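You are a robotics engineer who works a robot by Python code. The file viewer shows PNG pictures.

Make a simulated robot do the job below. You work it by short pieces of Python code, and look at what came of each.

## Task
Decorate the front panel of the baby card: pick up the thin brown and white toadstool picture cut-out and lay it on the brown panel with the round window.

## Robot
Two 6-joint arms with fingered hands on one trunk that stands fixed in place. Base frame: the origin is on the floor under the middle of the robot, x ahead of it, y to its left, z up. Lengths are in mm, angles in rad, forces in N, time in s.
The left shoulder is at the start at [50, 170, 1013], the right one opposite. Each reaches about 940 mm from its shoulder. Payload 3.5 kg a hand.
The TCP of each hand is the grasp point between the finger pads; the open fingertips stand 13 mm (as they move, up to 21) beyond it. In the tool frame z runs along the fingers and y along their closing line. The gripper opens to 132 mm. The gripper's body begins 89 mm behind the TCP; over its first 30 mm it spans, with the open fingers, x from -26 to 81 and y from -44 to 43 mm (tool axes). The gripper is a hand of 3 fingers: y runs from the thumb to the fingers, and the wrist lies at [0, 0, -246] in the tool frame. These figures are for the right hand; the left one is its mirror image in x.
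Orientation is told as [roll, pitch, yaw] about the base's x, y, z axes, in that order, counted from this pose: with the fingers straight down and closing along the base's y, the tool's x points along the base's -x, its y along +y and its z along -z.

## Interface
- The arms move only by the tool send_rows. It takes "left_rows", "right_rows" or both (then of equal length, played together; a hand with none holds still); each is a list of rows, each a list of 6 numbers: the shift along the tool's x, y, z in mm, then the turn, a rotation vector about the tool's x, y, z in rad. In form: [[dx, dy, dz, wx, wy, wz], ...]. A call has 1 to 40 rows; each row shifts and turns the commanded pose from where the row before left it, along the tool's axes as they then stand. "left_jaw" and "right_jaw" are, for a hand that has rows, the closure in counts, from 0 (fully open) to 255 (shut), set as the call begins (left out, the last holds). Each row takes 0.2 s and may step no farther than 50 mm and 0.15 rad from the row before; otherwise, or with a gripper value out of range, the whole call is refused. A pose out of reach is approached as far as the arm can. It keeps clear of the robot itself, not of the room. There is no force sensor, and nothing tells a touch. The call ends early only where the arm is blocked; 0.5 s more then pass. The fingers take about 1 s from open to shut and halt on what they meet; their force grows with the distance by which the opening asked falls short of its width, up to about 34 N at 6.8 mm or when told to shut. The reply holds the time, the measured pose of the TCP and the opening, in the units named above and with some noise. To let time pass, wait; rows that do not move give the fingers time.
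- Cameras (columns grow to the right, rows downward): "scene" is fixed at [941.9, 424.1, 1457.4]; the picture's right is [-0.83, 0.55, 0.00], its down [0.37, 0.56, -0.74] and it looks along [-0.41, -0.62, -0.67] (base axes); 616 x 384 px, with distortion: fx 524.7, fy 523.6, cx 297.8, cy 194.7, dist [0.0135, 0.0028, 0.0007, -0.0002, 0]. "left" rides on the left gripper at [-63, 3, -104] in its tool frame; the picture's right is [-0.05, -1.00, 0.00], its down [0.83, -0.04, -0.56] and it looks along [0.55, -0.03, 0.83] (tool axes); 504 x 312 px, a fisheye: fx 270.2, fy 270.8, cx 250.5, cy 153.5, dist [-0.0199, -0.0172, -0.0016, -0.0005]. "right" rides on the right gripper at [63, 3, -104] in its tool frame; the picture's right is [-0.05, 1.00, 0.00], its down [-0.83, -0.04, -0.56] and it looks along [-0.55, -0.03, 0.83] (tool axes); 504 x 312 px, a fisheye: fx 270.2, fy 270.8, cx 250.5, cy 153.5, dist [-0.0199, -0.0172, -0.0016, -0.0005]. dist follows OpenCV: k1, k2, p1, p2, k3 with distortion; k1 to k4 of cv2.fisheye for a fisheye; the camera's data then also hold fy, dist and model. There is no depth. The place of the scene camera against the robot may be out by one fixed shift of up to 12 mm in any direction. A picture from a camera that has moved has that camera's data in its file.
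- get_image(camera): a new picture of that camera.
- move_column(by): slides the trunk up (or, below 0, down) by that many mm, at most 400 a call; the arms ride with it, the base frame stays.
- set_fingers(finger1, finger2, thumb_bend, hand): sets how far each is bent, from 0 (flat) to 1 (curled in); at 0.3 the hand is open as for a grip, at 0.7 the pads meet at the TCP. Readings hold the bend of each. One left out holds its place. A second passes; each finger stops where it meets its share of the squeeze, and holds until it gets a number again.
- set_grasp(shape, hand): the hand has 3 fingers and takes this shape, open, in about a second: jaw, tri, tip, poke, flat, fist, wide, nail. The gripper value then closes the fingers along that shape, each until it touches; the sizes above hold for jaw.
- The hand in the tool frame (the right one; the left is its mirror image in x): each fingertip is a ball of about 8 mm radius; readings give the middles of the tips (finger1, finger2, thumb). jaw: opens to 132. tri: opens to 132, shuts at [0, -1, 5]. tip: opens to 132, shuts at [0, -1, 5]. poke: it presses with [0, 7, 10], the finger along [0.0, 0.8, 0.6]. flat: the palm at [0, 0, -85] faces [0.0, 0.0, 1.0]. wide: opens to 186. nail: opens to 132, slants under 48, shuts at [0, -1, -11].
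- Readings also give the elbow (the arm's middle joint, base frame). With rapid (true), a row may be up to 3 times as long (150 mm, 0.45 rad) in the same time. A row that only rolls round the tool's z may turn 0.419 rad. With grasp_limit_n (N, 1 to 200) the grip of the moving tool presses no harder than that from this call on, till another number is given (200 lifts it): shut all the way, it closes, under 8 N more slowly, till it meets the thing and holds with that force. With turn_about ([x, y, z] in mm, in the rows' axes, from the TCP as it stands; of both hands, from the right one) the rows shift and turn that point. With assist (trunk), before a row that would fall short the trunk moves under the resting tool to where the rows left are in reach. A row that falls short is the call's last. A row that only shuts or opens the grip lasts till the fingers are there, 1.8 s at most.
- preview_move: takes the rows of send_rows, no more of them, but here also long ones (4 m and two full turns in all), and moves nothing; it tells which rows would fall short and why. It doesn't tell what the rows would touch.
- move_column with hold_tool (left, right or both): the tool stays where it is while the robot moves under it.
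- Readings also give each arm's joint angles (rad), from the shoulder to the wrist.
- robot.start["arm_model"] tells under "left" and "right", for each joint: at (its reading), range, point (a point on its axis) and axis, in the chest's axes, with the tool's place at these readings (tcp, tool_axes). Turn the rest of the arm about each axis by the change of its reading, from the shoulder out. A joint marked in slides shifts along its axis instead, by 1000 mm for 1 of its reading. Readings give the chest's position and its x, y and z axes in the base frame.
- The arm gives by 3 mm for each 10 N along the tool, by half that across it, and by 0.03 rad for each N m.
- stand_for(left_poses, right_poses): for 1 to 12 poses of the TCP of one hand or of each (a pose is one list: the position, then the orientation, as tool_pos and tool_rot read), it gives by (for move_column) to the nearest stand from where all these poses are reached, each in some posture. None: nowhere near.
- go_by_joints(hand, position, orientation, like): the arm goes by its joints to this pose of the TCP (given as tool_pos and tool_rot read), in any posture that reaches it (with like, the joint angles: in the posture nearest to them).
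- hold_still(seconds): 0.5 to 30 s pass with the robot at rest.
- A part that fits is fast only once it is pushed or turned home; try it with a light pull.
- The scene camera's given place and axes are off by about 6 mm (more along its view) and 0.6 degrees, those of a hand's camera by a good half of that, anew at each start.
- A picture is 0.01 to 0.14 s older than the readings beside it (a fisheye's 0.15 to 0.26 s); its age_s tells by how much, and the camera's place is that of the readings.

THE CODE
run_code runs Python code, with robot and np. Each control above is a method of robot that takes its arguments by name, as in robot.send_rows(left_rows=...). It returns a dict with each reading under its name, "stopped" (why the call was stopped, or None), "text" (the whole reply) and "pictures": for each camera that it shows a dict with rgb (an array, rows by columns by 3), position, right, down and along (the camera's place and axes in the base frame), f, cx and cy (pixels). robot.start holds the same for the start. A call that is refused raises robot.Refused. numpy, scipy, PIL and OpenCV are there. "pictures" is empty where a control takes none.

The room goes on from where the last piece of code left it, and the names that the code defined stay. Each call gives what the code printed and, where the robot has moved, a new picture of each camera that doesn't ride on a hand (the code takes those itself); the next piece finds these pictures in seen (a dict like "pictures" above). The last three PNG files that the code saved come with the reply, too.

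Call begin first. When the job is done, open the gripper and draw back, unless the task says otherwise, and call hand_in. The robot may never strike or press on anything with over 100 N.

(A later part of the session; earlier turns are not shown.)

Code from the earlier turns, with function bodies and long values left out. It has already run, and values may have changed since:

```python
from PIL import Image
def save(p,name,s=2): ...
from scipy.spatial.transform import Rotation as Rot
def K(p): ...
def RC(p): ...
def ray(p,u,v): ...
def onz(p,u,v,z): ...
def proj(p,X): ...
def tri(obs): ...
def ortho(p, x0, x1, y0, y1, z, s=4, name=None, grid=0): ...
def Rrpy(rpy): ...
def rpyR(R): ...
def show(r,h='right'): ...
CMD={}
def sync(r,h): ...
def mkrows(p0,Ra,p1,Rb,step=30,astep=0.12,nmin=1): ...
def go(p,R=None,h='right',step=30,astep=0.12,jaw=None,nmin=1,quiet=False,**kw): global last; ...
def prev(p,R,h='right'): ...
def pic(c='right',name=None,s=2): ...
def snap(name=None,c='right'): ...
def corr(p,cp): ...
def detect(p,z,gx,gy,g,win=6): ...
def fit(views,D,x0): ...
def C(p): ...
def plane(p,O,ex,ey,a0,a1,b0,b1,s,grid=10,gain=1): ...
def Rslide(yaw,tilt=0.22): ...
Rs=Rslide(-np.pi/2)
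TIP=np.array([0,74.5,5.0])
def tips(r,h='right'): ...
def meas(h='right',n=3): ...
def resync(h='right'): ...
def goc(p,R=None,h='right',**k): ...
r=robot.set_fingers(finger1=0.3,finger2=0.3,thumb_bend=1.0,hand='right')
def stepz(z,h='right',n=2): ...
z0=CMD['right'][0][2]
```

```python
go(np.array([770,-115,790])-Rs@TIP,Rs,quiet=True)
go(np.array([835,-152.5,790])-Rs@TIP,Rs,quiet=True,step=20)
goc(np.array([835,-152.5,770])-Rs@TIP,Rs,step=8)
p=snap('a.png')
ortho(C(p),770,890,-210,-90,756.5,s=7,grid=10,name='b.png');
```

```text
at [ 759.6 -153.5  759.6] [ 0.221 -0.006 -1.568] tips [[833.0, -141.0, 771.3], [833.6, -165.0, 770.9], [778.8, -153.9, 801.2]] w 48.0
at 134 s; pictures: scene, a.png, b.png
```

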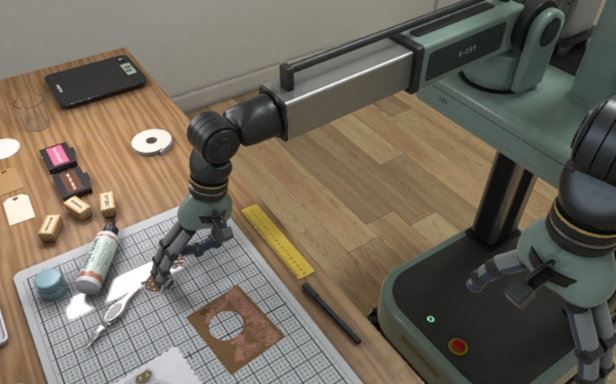

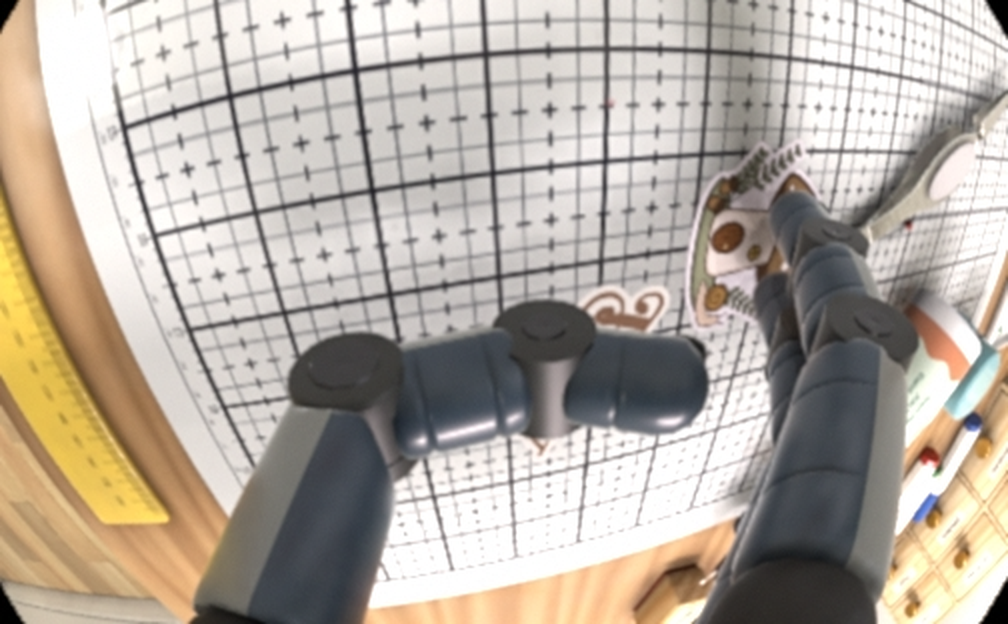

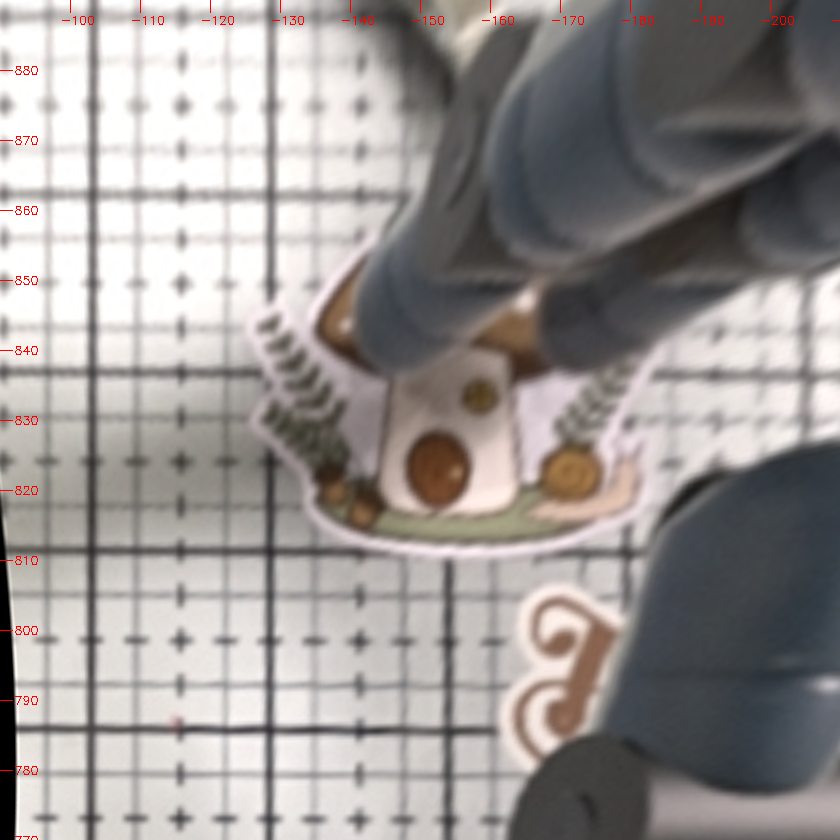

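```python
for z in [766,764.5,763,762]:
    stepz(z-(Rs@TIP)[2],n=1)
go(np.array([835,-132,762])-Rs@TIP,Rs,step=3)
p=snap('a.png')
ortho(C(p),770,890,-210,-90,756.5,s=7,grid=10,name='b.png');
```

```text
cmd 754.6 meas [ 761.4 -151.9  755.2] dz 0.6 [ 0.221 -0.006 -1.568] tipz [766.9 766.5 796.8] t [[12.2, 74.2, 4.6], [-11.8, 74.6, 5.3], [-0.7, 27.9, -36.4]] [0.3, 0.3, 1.0]
cmd 753.1 meas [ 761.2 -151.7  753.2] dz 0.1 [ 0.221 -0.006 -1.568] tipz [764.9 764.5 794.8] t [[12.2, 74.2, 4.6], [-11.8, 74.6, 5.3], [-0.7, 27.9, -36.4]] [0.3, 0.3, 1.0]
cmd 751.6 meas [ 762.  -153.2  751.5] dz -0.1 [ 0.226 -0.006 -1.57 ] tipz [762.5 762.7 793.2] t [[11.4, 74.6, 5.8], [-12.6, 74.9, 5.8], [-0.7, 27.9, -36.4]] [0.29, 0.3, 1.0]
cmd 750.6 meas [ 760.3 -152.3  751.2] dz 0.6 [ 0.228 -0.004 -1.57 ] tipz [762.4 762.5 793. ] t [[11.4, 74.6, 5.8], [-12.6, 74.9, 5.8], [-0.7, 27.9, -36.4]] [0.29, 0.29, 1.0]
t 140.2 stop None pos [760.8, -131.5, 750.5] rot [0.226, 0.001, -1.572] w 48.4 bend [0.29, 0.29, 1.0] tips [[11.4, 74.6, 5.8], [-12.6, 74.9, 5.8], [-0.7, 27.9, -36.4]]
at 141 s; pictures: scene, a.png, b.png
```

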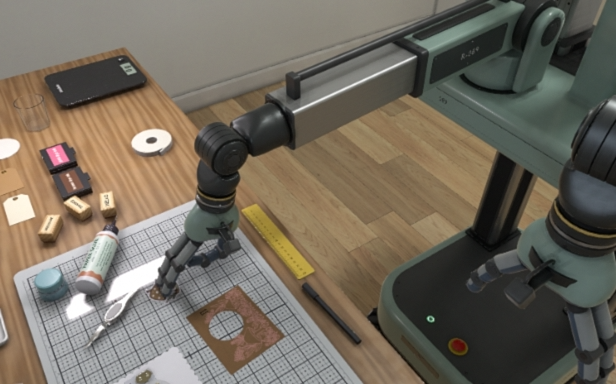

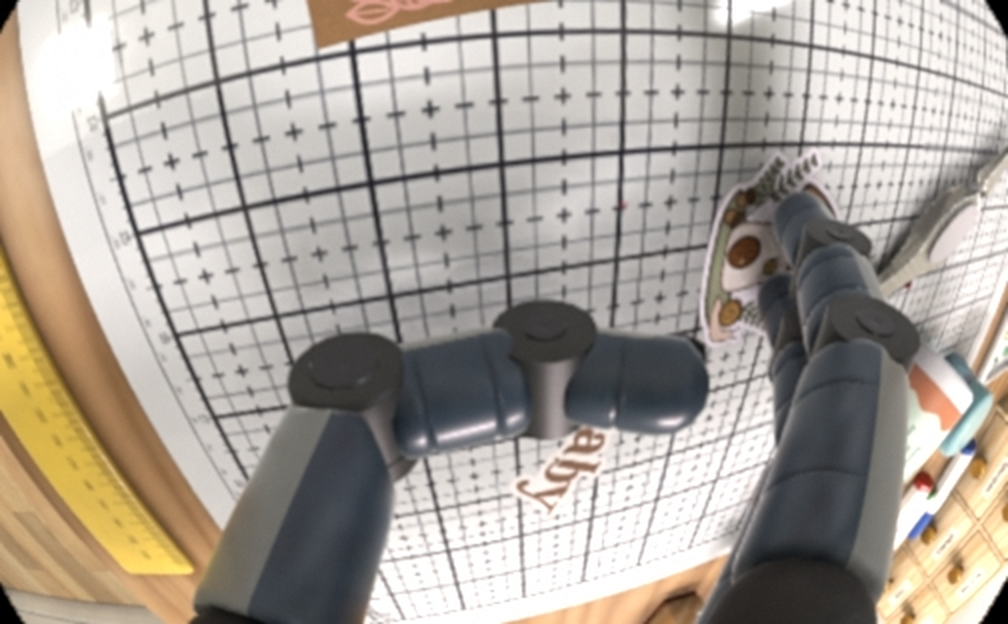

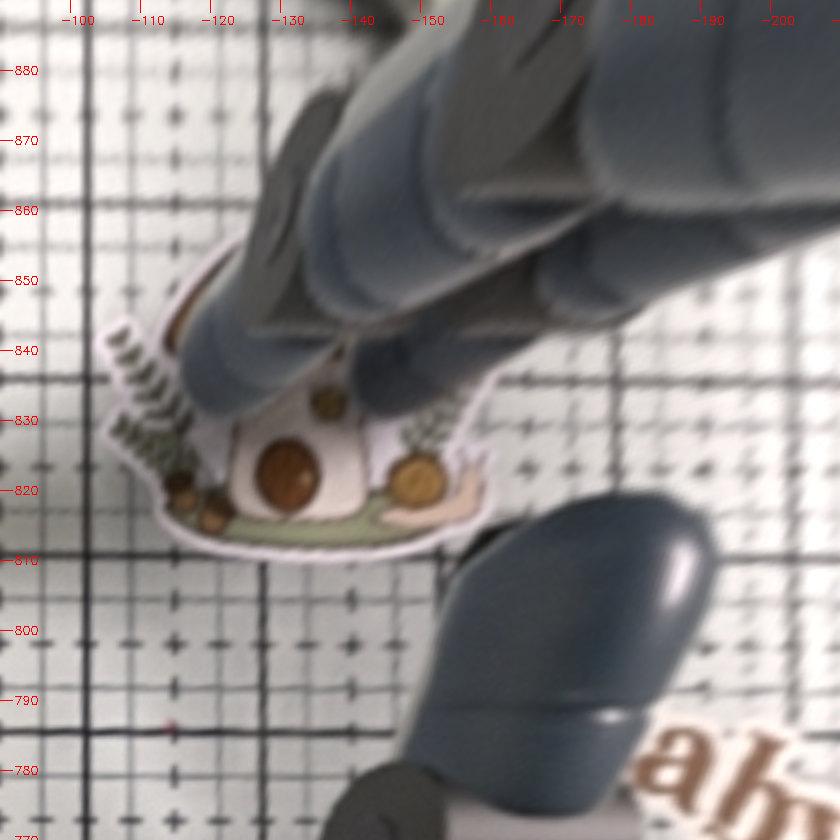

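```python
go(np.array([830,-116,762])-Rs@TIP,Rs,step=4)
go(np.array([775,-116,762])-Rs@TIP,Rs,step=4)
p=snap('a.png')
ortho(C(p),700,840,-200,-60,756.5,s=6,grid=10,name='b.png');
```

```text
t 142.1 stop None pos [756.6, -116.7, 750.5] rot [0.226, 0.001, -1.572] w 48.4 bend [0.29, 0.29, 1.0] tips [[11.4, 74.6, 5.8], [-12.6, 74.9, 5.8], [-0.7, 27.9, -36.4]]
t 145.2 stop None pos [700.9, -114.7, 750.1] rot [0.228, 0.001, -1.57] w 49.1 bend [0.28, 0.28, 1.0] tips [[12.2, 76.3, 3.9], [-12.4, 76.5, 4.1], [-0.7, 27.9, -36.4]]
at 146 s; pictures: scene, a.png, b.png
```

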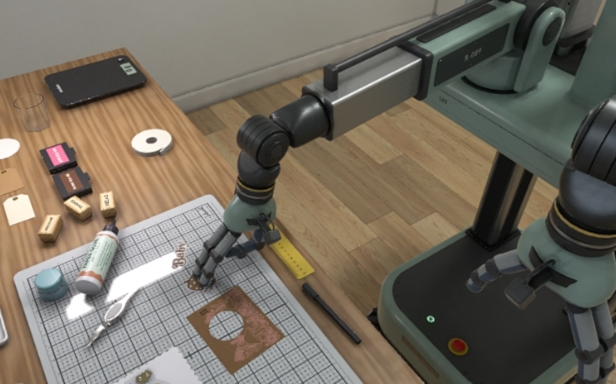

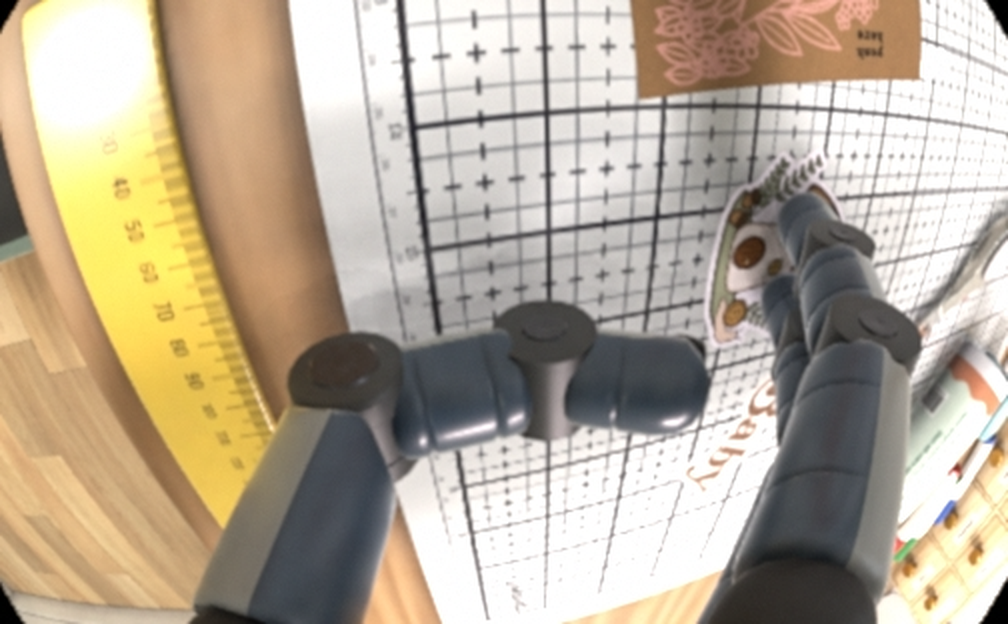

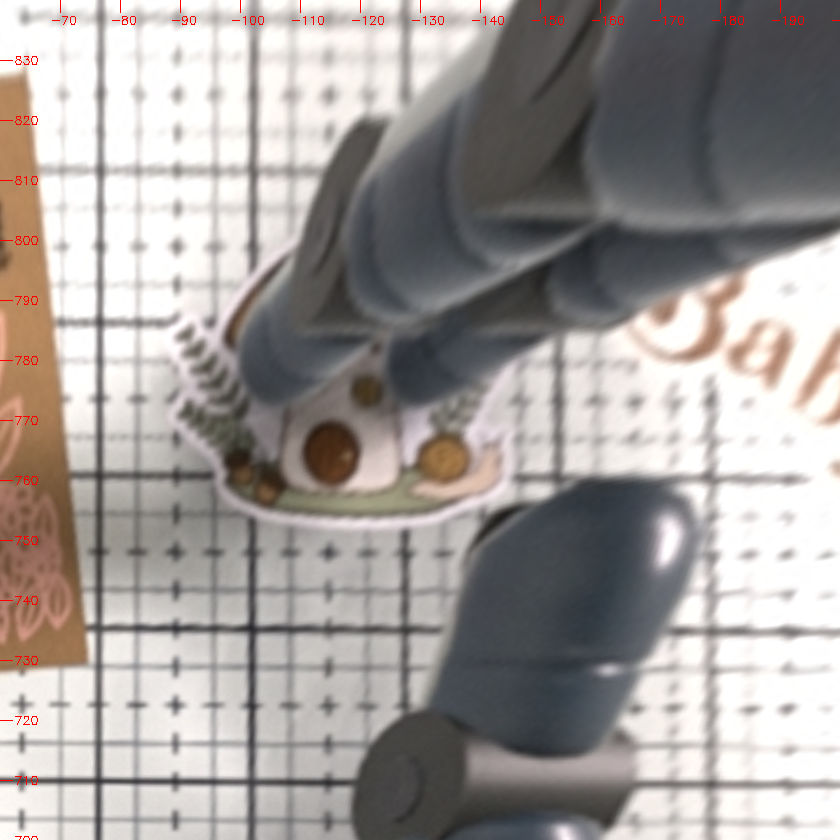

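```python
Rs2=Rslide(-np.pi/2-0.2)
go(np.array([745,-118,762])-Rs@TIP,Rs,step=4)
go(np.array([722,-125,762])-Rs2@TIP,Rs2,step=3,astep=0.02)
go(np.array([722,-125,770])-Rs2@TIP,Rs2,step=2)
go(np.array([722,-125,840])-Rs2@TIP,Rs2,step=20)
r=robot.set_grasp(shape='jaw',hand='right')
go([700,-125,840],[0,0,0],jaw=0)
print(prev([722,-125,800],[0,0,1.37]))
goc([722,-125,810],[0,0,1.37])
p=snap('a.png')
ortho(C(p),670,780,-180,-70,756.5,s=8,grid=10,name='b.png');
```

```text
t 147.8 stop None pos [670.5, -115.8, 750.6] rot [0.226, 0.001, -1.57] w 48.7 bend [0.28, 0.29, 1.0] tips [[12.2, 76.3, 3.9], [-12.4, 76.5, 4.1], [-0.7, 27.9, -36.4]]
t 150.6 stop None pos [649.7, -107.9, 750.2] rot [0.235, 0.0, -1.778] w 48.9 bend [0.28, 0.28, 1.0] tips [[12.2, 76.3, 3.9], [-12.4, 76.5, 4.1], [-0.7, 27.9, -36.4]]
t 151.8 stop None pos [648.3, -109.4, 755.8] rot [0.224, -0.001, -1.777] w 48.4 bend [0.29, 0.3, 1.0] tips [[12.4, 74.6, 5.2], [-12.0, 73.9, 5.0], [-0.7, 27.9, -36.4]]
t 153.0 stop None pos [648.8, -108.4, 828.1] rot [0.226, 0.001, -1.777] w 48.4 bend [0.3, 0.3, 1.0] tips [[12.4, 74.6, 5.2], [-12.0, 73.9, 5.0], [-0.7, 27.9, -36.4]]
t 157.4 stop None pos [699.1, -124.9, 837.4] rot [-0.004, -0.005, -0.004] w 132.0 bend [0.3, 0.3, 0.3] tips [[12.1, 73.8, 4.6], [-12.0, 73.9, 5.0], [-0.6, -74.8, 4.2]]
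every row is in reach
right fingertips at the last pose, as now bent (base frame): [[646.0, -121.0, 794.0], [651.0, -97.0, 794.0], [795.0, -139.0, 796.0]]
at [ 721.5 -125.1  809.2] [1.000e-03 1.000e-03 1.366e+00] tips [[646.8, -121.9, 804.7], [651.6, -98.3, 804.3], [794.9, -139.7, 804.9]] w 132.0
at 165 s; pictures: scene, a.png, b.png
```

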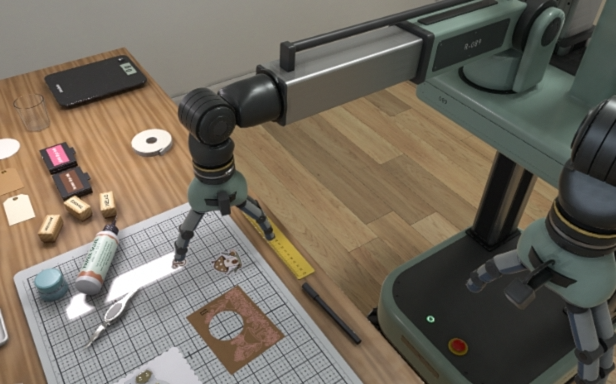

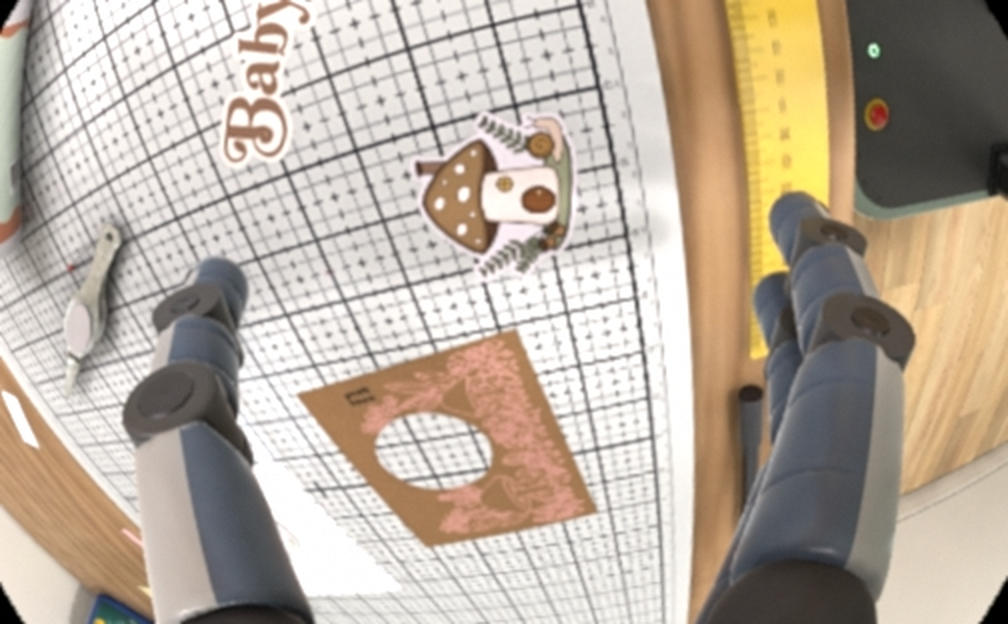

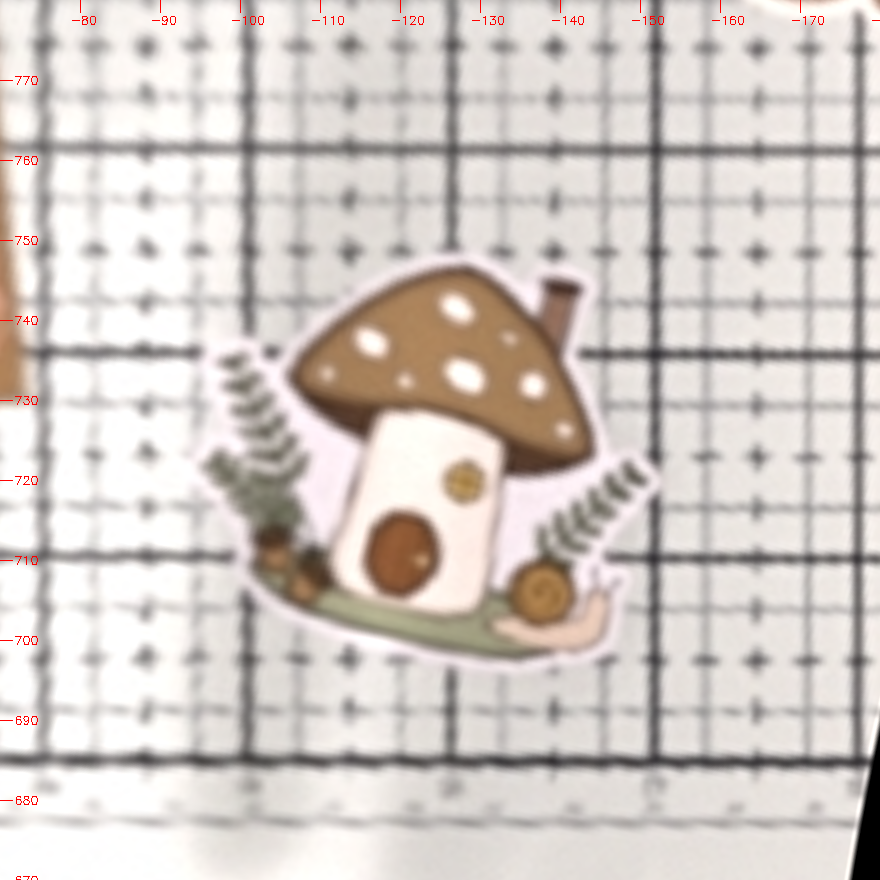

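```python
r=robot.set_grasp(shape='nail',hand='right')
go([723.5,-122.5,790],[0,0,1.35],jaw=158,nmin=5)
goc([723.5,-122.0,761],[0,0,1.35],step=8)
p=snap('a.png');show(p['r'])
ortho(C(p),670,780,-180,-70,756.5,s=8,grid=10,name='b.png');
```

```text
t 167.0 stop None pos [723.5, -123.6, 790.9] rot [0.003, 0.002, 1.349] w 57.2 bend [0.58, 0.58, 0.42] tips [[12.2, 33.2, -8.8], [-11.8, 33.0, -8.7], [0.1, -38.8, -2.7]]
at [ 724.  -122.7  760.8] [-0.01  -0.004  1.349] tips [[688.8, -127.3, 769.2], [694.3, -103.9, 769.2], [756.9, -130.6, 770.7]] w 50.0
t 172.6 stop None pos [724.0, -122.7, 760.8] rot [-0.01, -0.004, 1.349] w 50.0 bend [0.58, 0.58, 0.42] tips [[12.2, 33.2, -8.8], [-11.8, 33.0, -8.7], [0.4, -33.9, -9.6]]
at 173 s; pictures: scene, a.png, b.png
```

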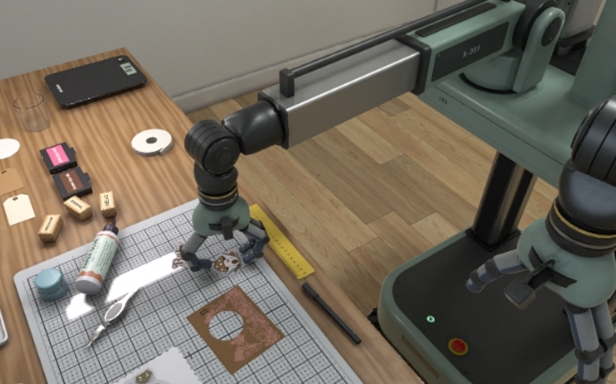

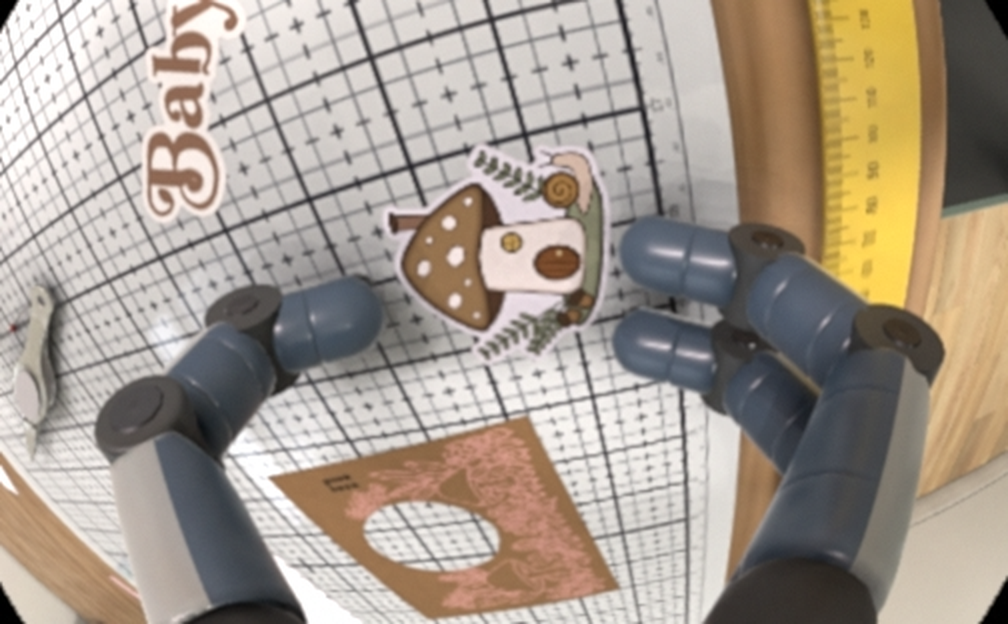

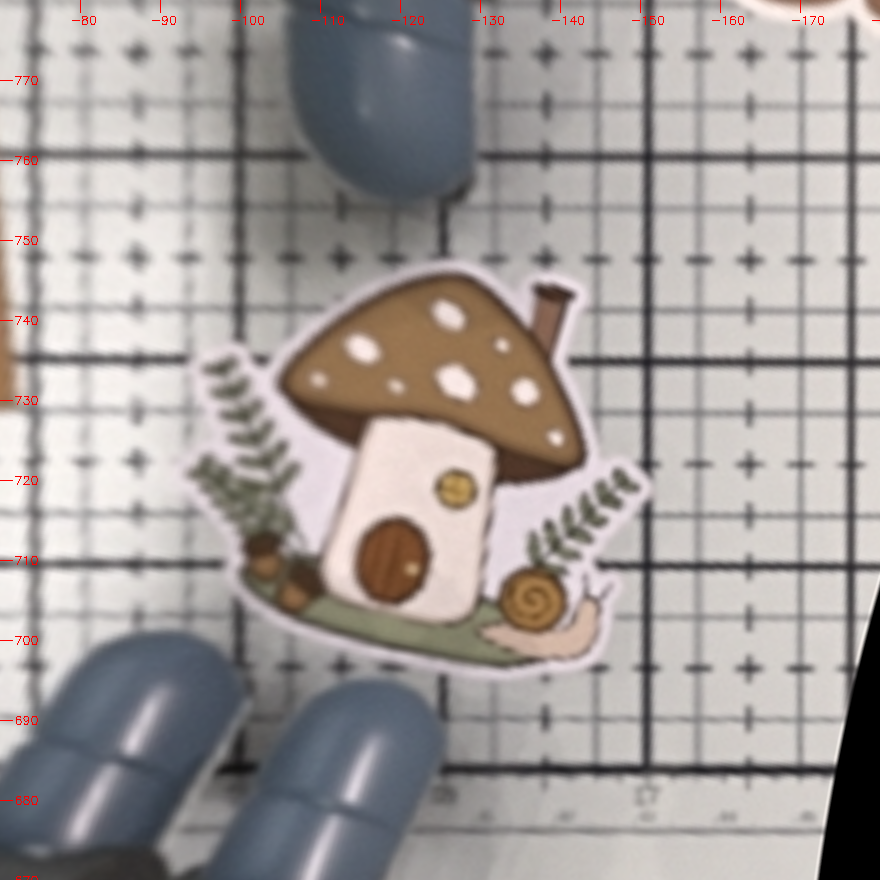

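```python
go([723.5,-122.0,759],[0.012,0,1.35],quiet=True)
for z in [757,756,755,754]:
    stepz(z,n=1)
p=snap('a.png');show(p['r'])
```

```text
cmd 757.0 meas [ 722.3 -121.2  757.4] dz 0.4 [2.000e-03 1.000e-03 1.349e+00] tipz [766.3 766.2 766.9] t [[12.2, 33.2, -8.8], [-11.8, 33.0, -8.7], [0.4, -33.9, -9.6]] [0.58, 0.58, 0.42]
cmd 756.0 meas [ 722.9 -121.8  755.8] dz -0.2 [2.000e-03 1.000e-03 1.349e+00] tipz [764.7 764.6 765.3] t [[12.2, 33.2, -8.8], [-11.8, 33.0, -8.7], [0.4, -33.9, -9.6]] [0.58, 0.58, 0.42]
cmd 755.0 meas [ 723.1 -122.5  754.7] dz -0.3 [2.000e-03 1.000e-03 1.349e+00] tipz [763.6 763.5 764.2] t [[12.2, 33.2, -8.8], [-11.8, 33.0, -8.7], [0.4, -33.9, -9.6]] [0.58, 0.58, 0.42]
cmd 754.0 meas [ 723.4 -121.4  753.9] dz -0.1 [2.000e-03 1.000e-03 1.348e+00] tipz [763.2 763.7 764.8] t [[11.4, 33.4, -9.2], [-11.7, 32.1, -9.7], [1.1, -33.9, -11.0]] [0.58, 0.58, 0.42]
t 177.4 stop None pos [723.4, -121.5, 754.0] rot [0.002, 0.001, 1.348] w 50.2 bend [0.58, 0.58, 0.42] tips [[12.0, 32.8, -9.3], [-12.0, 32.7, -9.3], [1.1, -33.9, -11.0]]
at 177 s; pictures: scene, a.png
```

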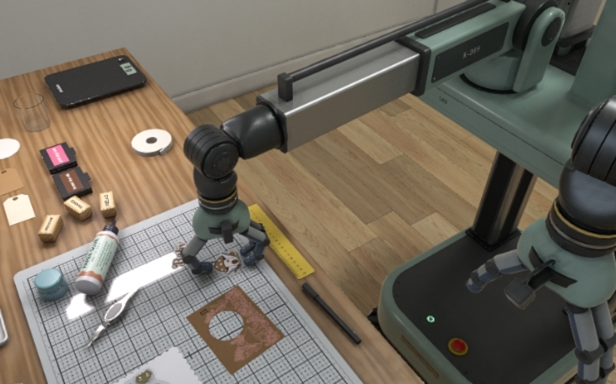

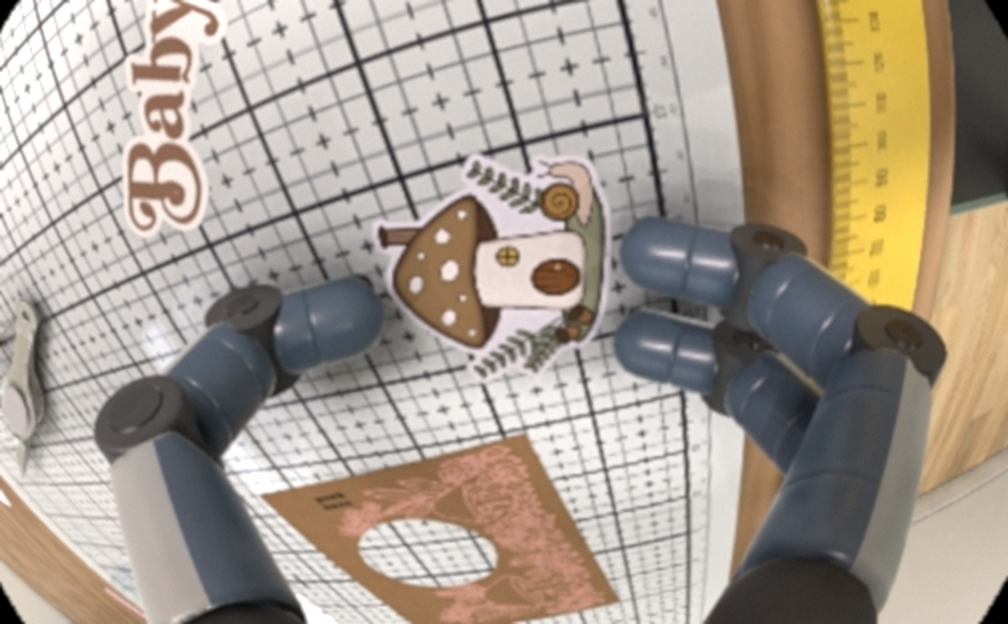

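```python
stepz(752.8,n=1)
r=robot.send_rows(right_rows=[[0]*6],right_jaw=255,grasp_limit_n=5);show(r)
p=snap('a.png');show(p['r'])
```

```text
cmd 752.8 meas [ 723.8 -121.6  754.1] dz 1.3 [4.000e-03 1.000e-03 1.347e+00] tipz [763.5 763.5 765. ] t [[12.0, 32.8, -9.3], [-12.0, 32.7, -9.3], [1.1, -33.9, -11.0]] [0.58, 0.58, 0.42]
t 179.2 stop None pos [722.9, -122.3, 752.5] rot [0.002, 0.001, 1.349] w 37.4 bend [0.63, 0.64, 0.5] tips [[11.3, 25.7, -11.3], [-12.4, 26.3, -10.5], [0.1, -25.8, -12.0]]
t 180.2 stop None pos [723.0, -122.3, 752.8] rot [0.002, 0.001, 1.349] w 19.7 bend [0.72, 0.72, 0.44] tips [[12.7, 14.2, -9.1], [-11.7, 14.0, -9.9], [-0.5, -27.7, -11.4]]
at 180 s; pictures: scene, a.png
```

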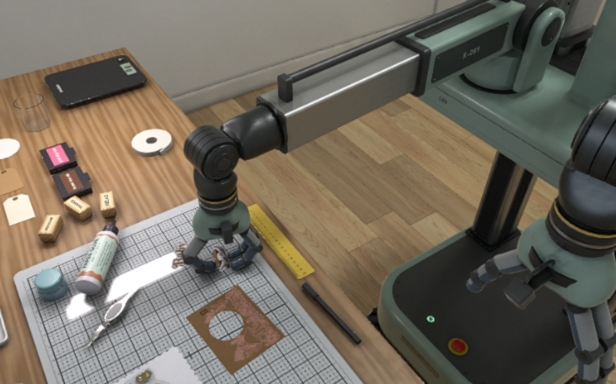

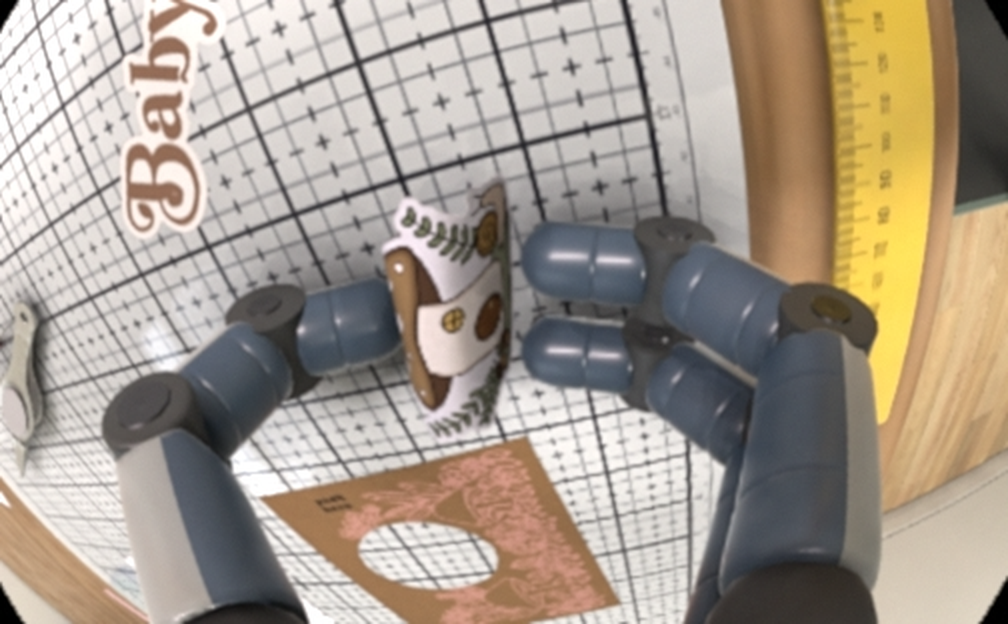

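```python
r=robot.get_image(camera='right');p=r['pictures']['right'];save(p,'a.png',3)
print(r['text'])
s=robot.get_image(camera='scene')['pictures']['scene']
Image.fromarray(np.array(s['rgb']).astype(np.uint8)).crop((170,220,290,310)).resize((1080,810),Image.LANCZOS).save('b.png')
```

```text
taken
at 180 s; pictures: a.png, b.png
```

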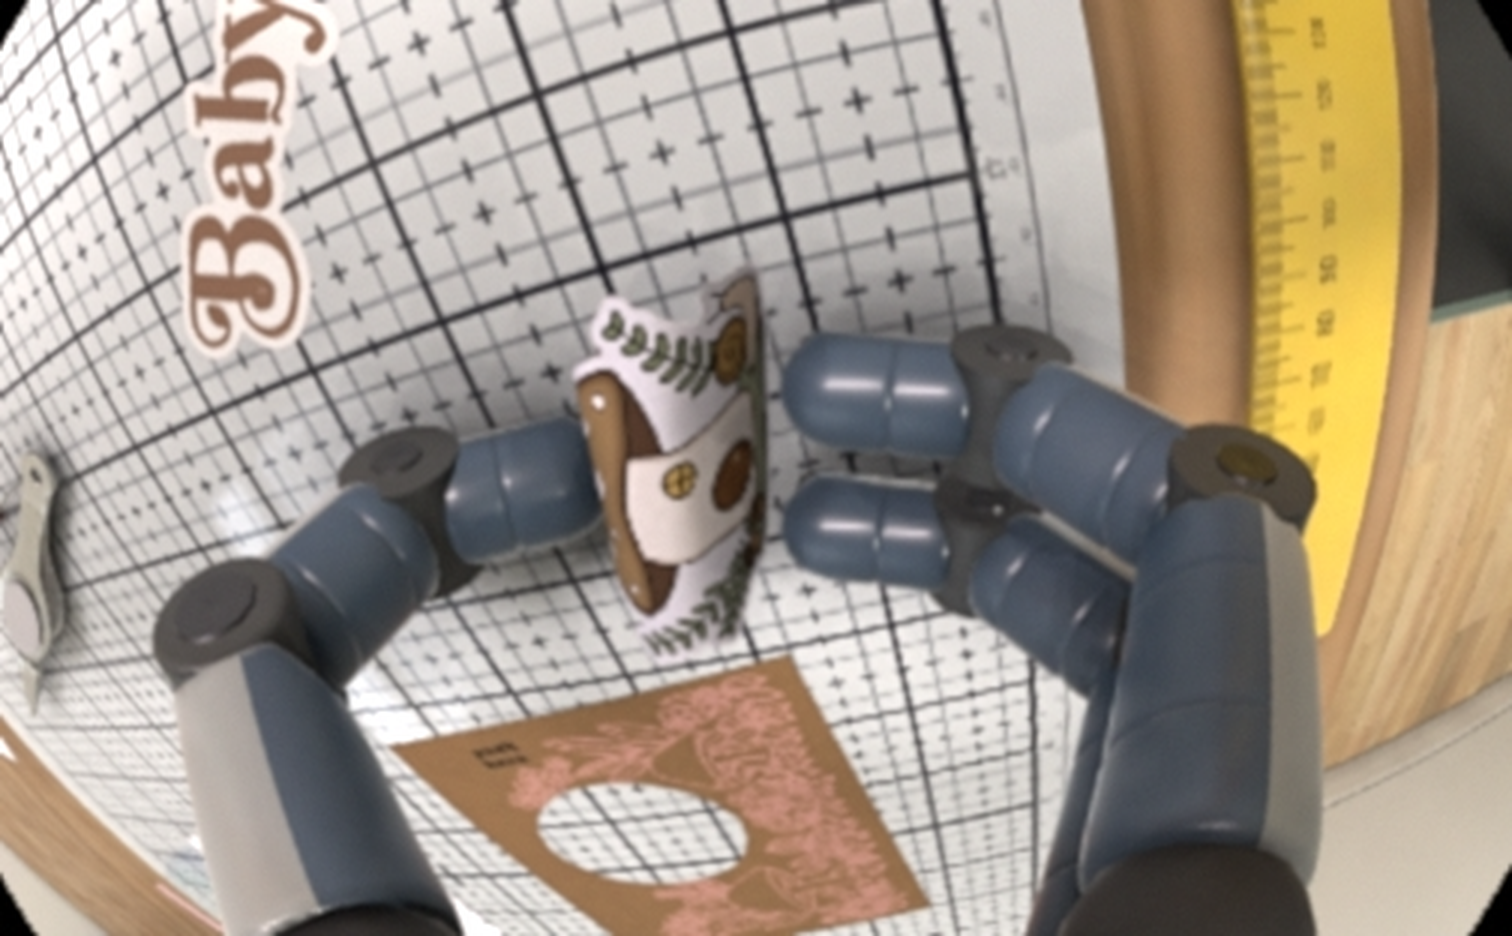

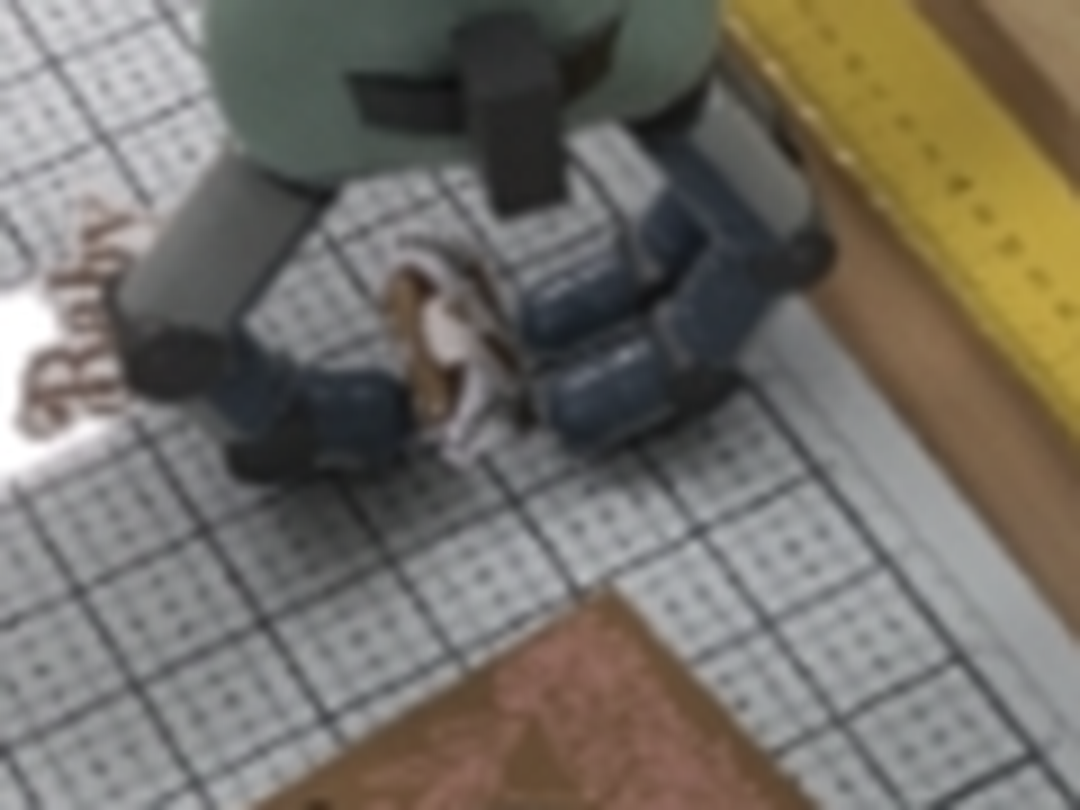

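```python
p0,Rg=CMD['right']
go(p0+[0,0,4],step=2)
go(p0+[0,0,18],step=5)
p=snap('a.png');show(p['r'])
def scrop(box,name,k=9):
    s=robot.get_image(camera='scene')['pictures']['scene']
    Image.fromarray(np.array(s['rgb']).astype(np.uint8)).crop(box).resize(((box[2]-box[0])*k,(box[3]-box[1])*k),Image.LANCZOS).save(name);return s
scrop((170,210,290,310),'b.png');
```

```text
t 181.2 stop None pos [722.0, -121.6, 755.9] rot [0.002, 0.001, 1.349] w 22.2 bend [0.77, 0.77, 0.42] tips [[11.0, 2.4, -12.1], [-12.7, 3.0, -12.4], [0.0, -32.1, -10.9]]
t 182.3 stop None pos [722.7, -122.8, 771.1] rot [0.004, 0.001, 1.349] w 22.3 bend [0.77, 0.77, 0.42] tips [[11.7, 2.3, -11.8], [-12.7, 3.0, -12.4], [0.3, -30.9, -10.8]]
t 182.9 stop None pos [722.8, -122.7, 771.2] rot [0.004, 0.001, 1.349] w 22.3 bend [0.77, 0.77, 0.42] tips [[11.7, 2.3, -11.8], [-12.7, 3.0, -12.4], [0.3, -30.9, -10.8]]
at 183 s; pictures: scene, a.png, b.png
```

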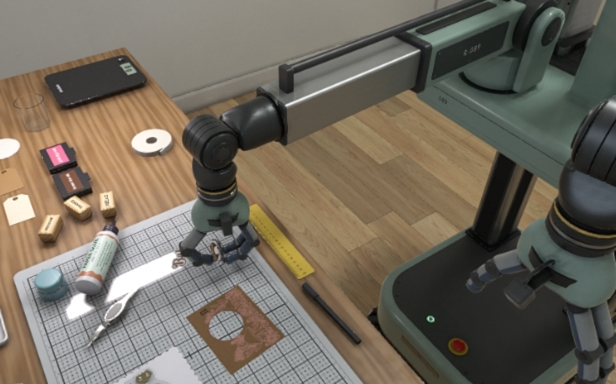

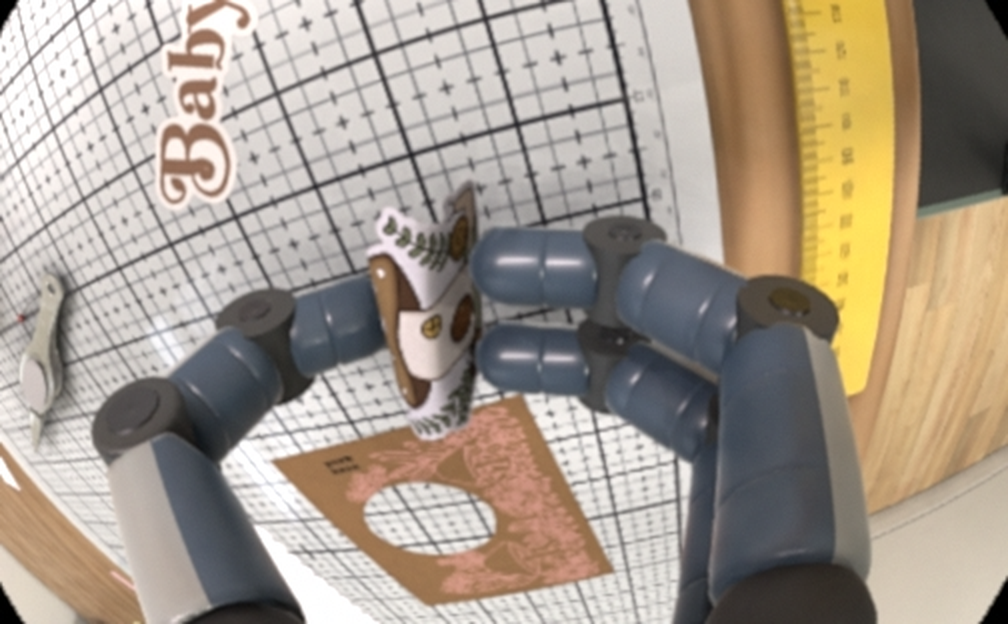

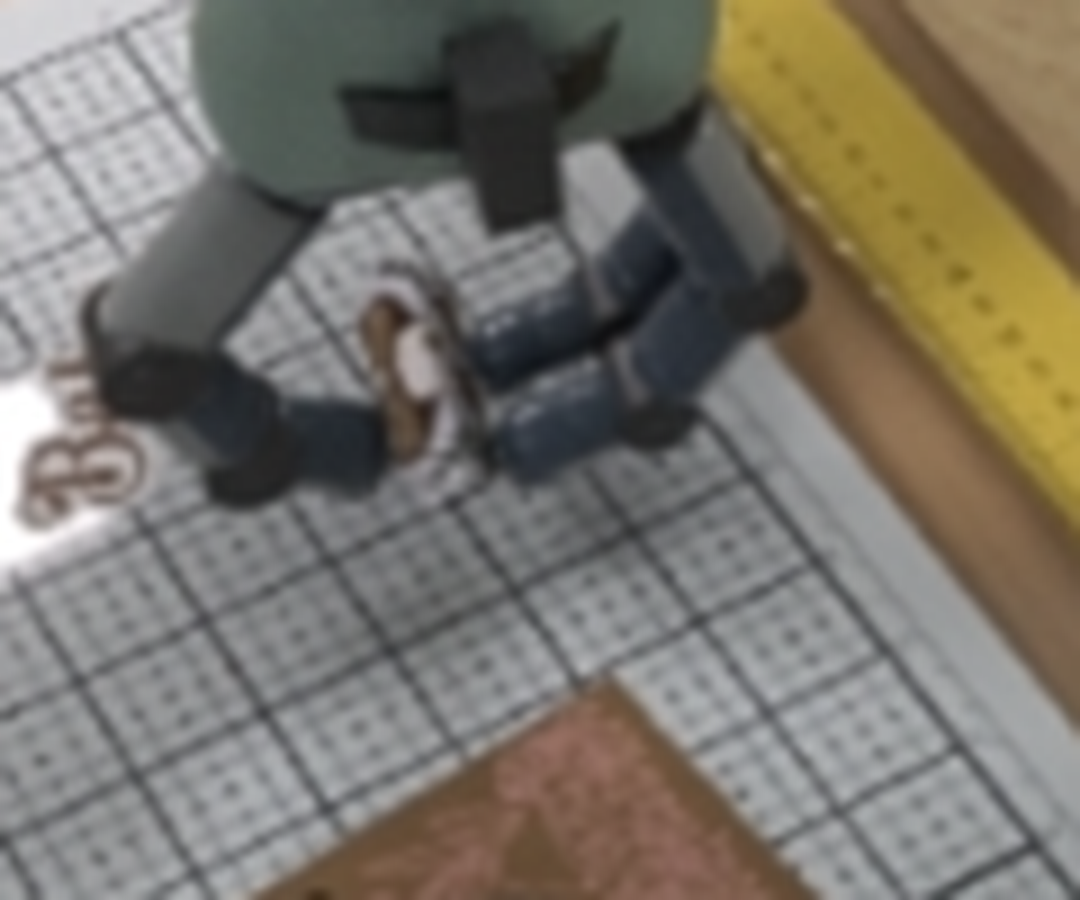

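```python
go([715,-130,810],step=8)
go([690,-270,830],step=12)
p=snap('a.png');show(p['r'])
r=robot.set_fingers(finger1=0.3,finger2=0.3,thumb_bend=1.0,hand='left')
resync('left')
RsL=Rslide(-np.pi/2+0.1)
print(prev(np.array([740,60,900])-RsL@TIP,RsL,'left'))
print(prev(np.array([738,-10,764])-RsL@TIP,RsL,'left'))
```

```text
t 184.4 stop None pos [715.3, -130.3, 808.1] rot [0.004, 0.001, 1.349] w 22.3 bend [0.77, 0.77, 0.42] tips [[11.7, 2.3, -11.8], [-12.7, 3.0, -12.4], [0.3, -30.9, -10.8]]
t 186.7 stop None pos [696.6, -232.8, 824.1] rot [0.005, 0.0, 1.341] w 22.3 bend [0.77, 0.77, 0.42] tips [[11.7, 2.3, -11.8], [-12.7, 3.0, -12.4], [0.3, -30.9, -10.8]]
t 187.3 stop None pos [696.7, -232.6, 823.9] rot [0.005, 0.0, 1.341] w 22.3 bend [0.77, 0.77, 0.42] tips [[11.7, 2.3, -11.8], [-12.7, 3.0, -12.4], [0.3, -30.9, -10.8]]
every row is in reach
left fingertips at the last pose, as now bent (base frame): [[741.0, 49.0, 901.0], [738.0, 72.0, 900.0], [686.0, 55.0, 930.0]]
every row is in reach
left fingertips at the last pose, as now bent (base frame): [[739.0, -22.0, 765.0], [736.0, 2.0, 765.0], [684.0, -15.0, 795.0]]
at 190 s; pictures: scene, a.png
```

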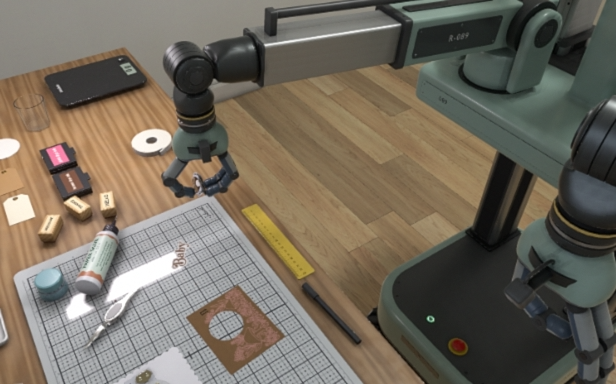

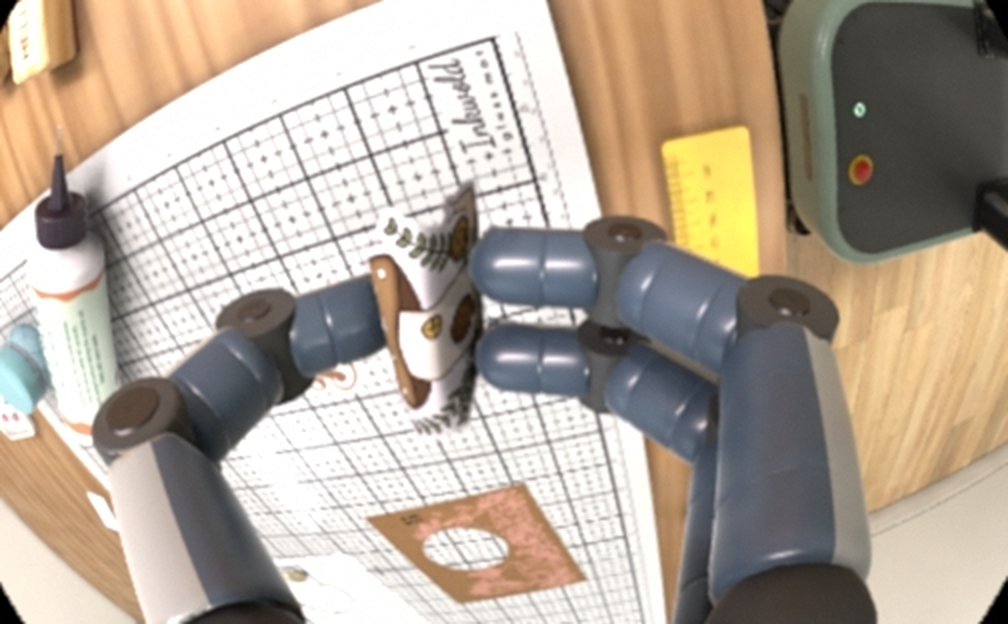

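```python
print([l for l in p['r']['text'].split('\n') if 'right' in l])
resync('right')
go(np.array([740,80,900])-RsL@TIP,RsL,'left',quiet=True)
go(np.array([738,-8,800])-RsL@TIP,RsL,'left',quiet=True,step=20)
goc(np.array([738,-8,774])-RsL@TIP,RsL,'left',step=8)
p=snap('a.png','left')
ortho(p,670,850,-110,90,756.5,s=5,grid=10,name='b.png');
```

```text
['right_tool_pos: [696.7, -232.6, 823.9]', 'right_tool_rot: [0.005, 0.0, 1.341]', 'right_grip_width: 22.3', 'right_shape: nail', 'right_bend: [0.77, 0.77, 0.42]', 'right_fingertips: [[11.7, 2.3, -11.8], [-12.7, 3.0, -12.4], [0.3, -30.9, -10.8]]', 'right_joint angles: [0.096, 1.658, 0.0, 0.232, 0.0, -1.662, -3.007]', 'right_elbow: [597.4, -222.9, 1062.2]']
at [664.4 -16.8 762.6] [ 0.216  0.    -1.469] tips [[738.8, -21.2, 773.5], [736.7, 3.1, 773.9], [684.5, -14.8, 803.4]] w 47.7
at 202 s; pictures: scene, a.png, b.png
```

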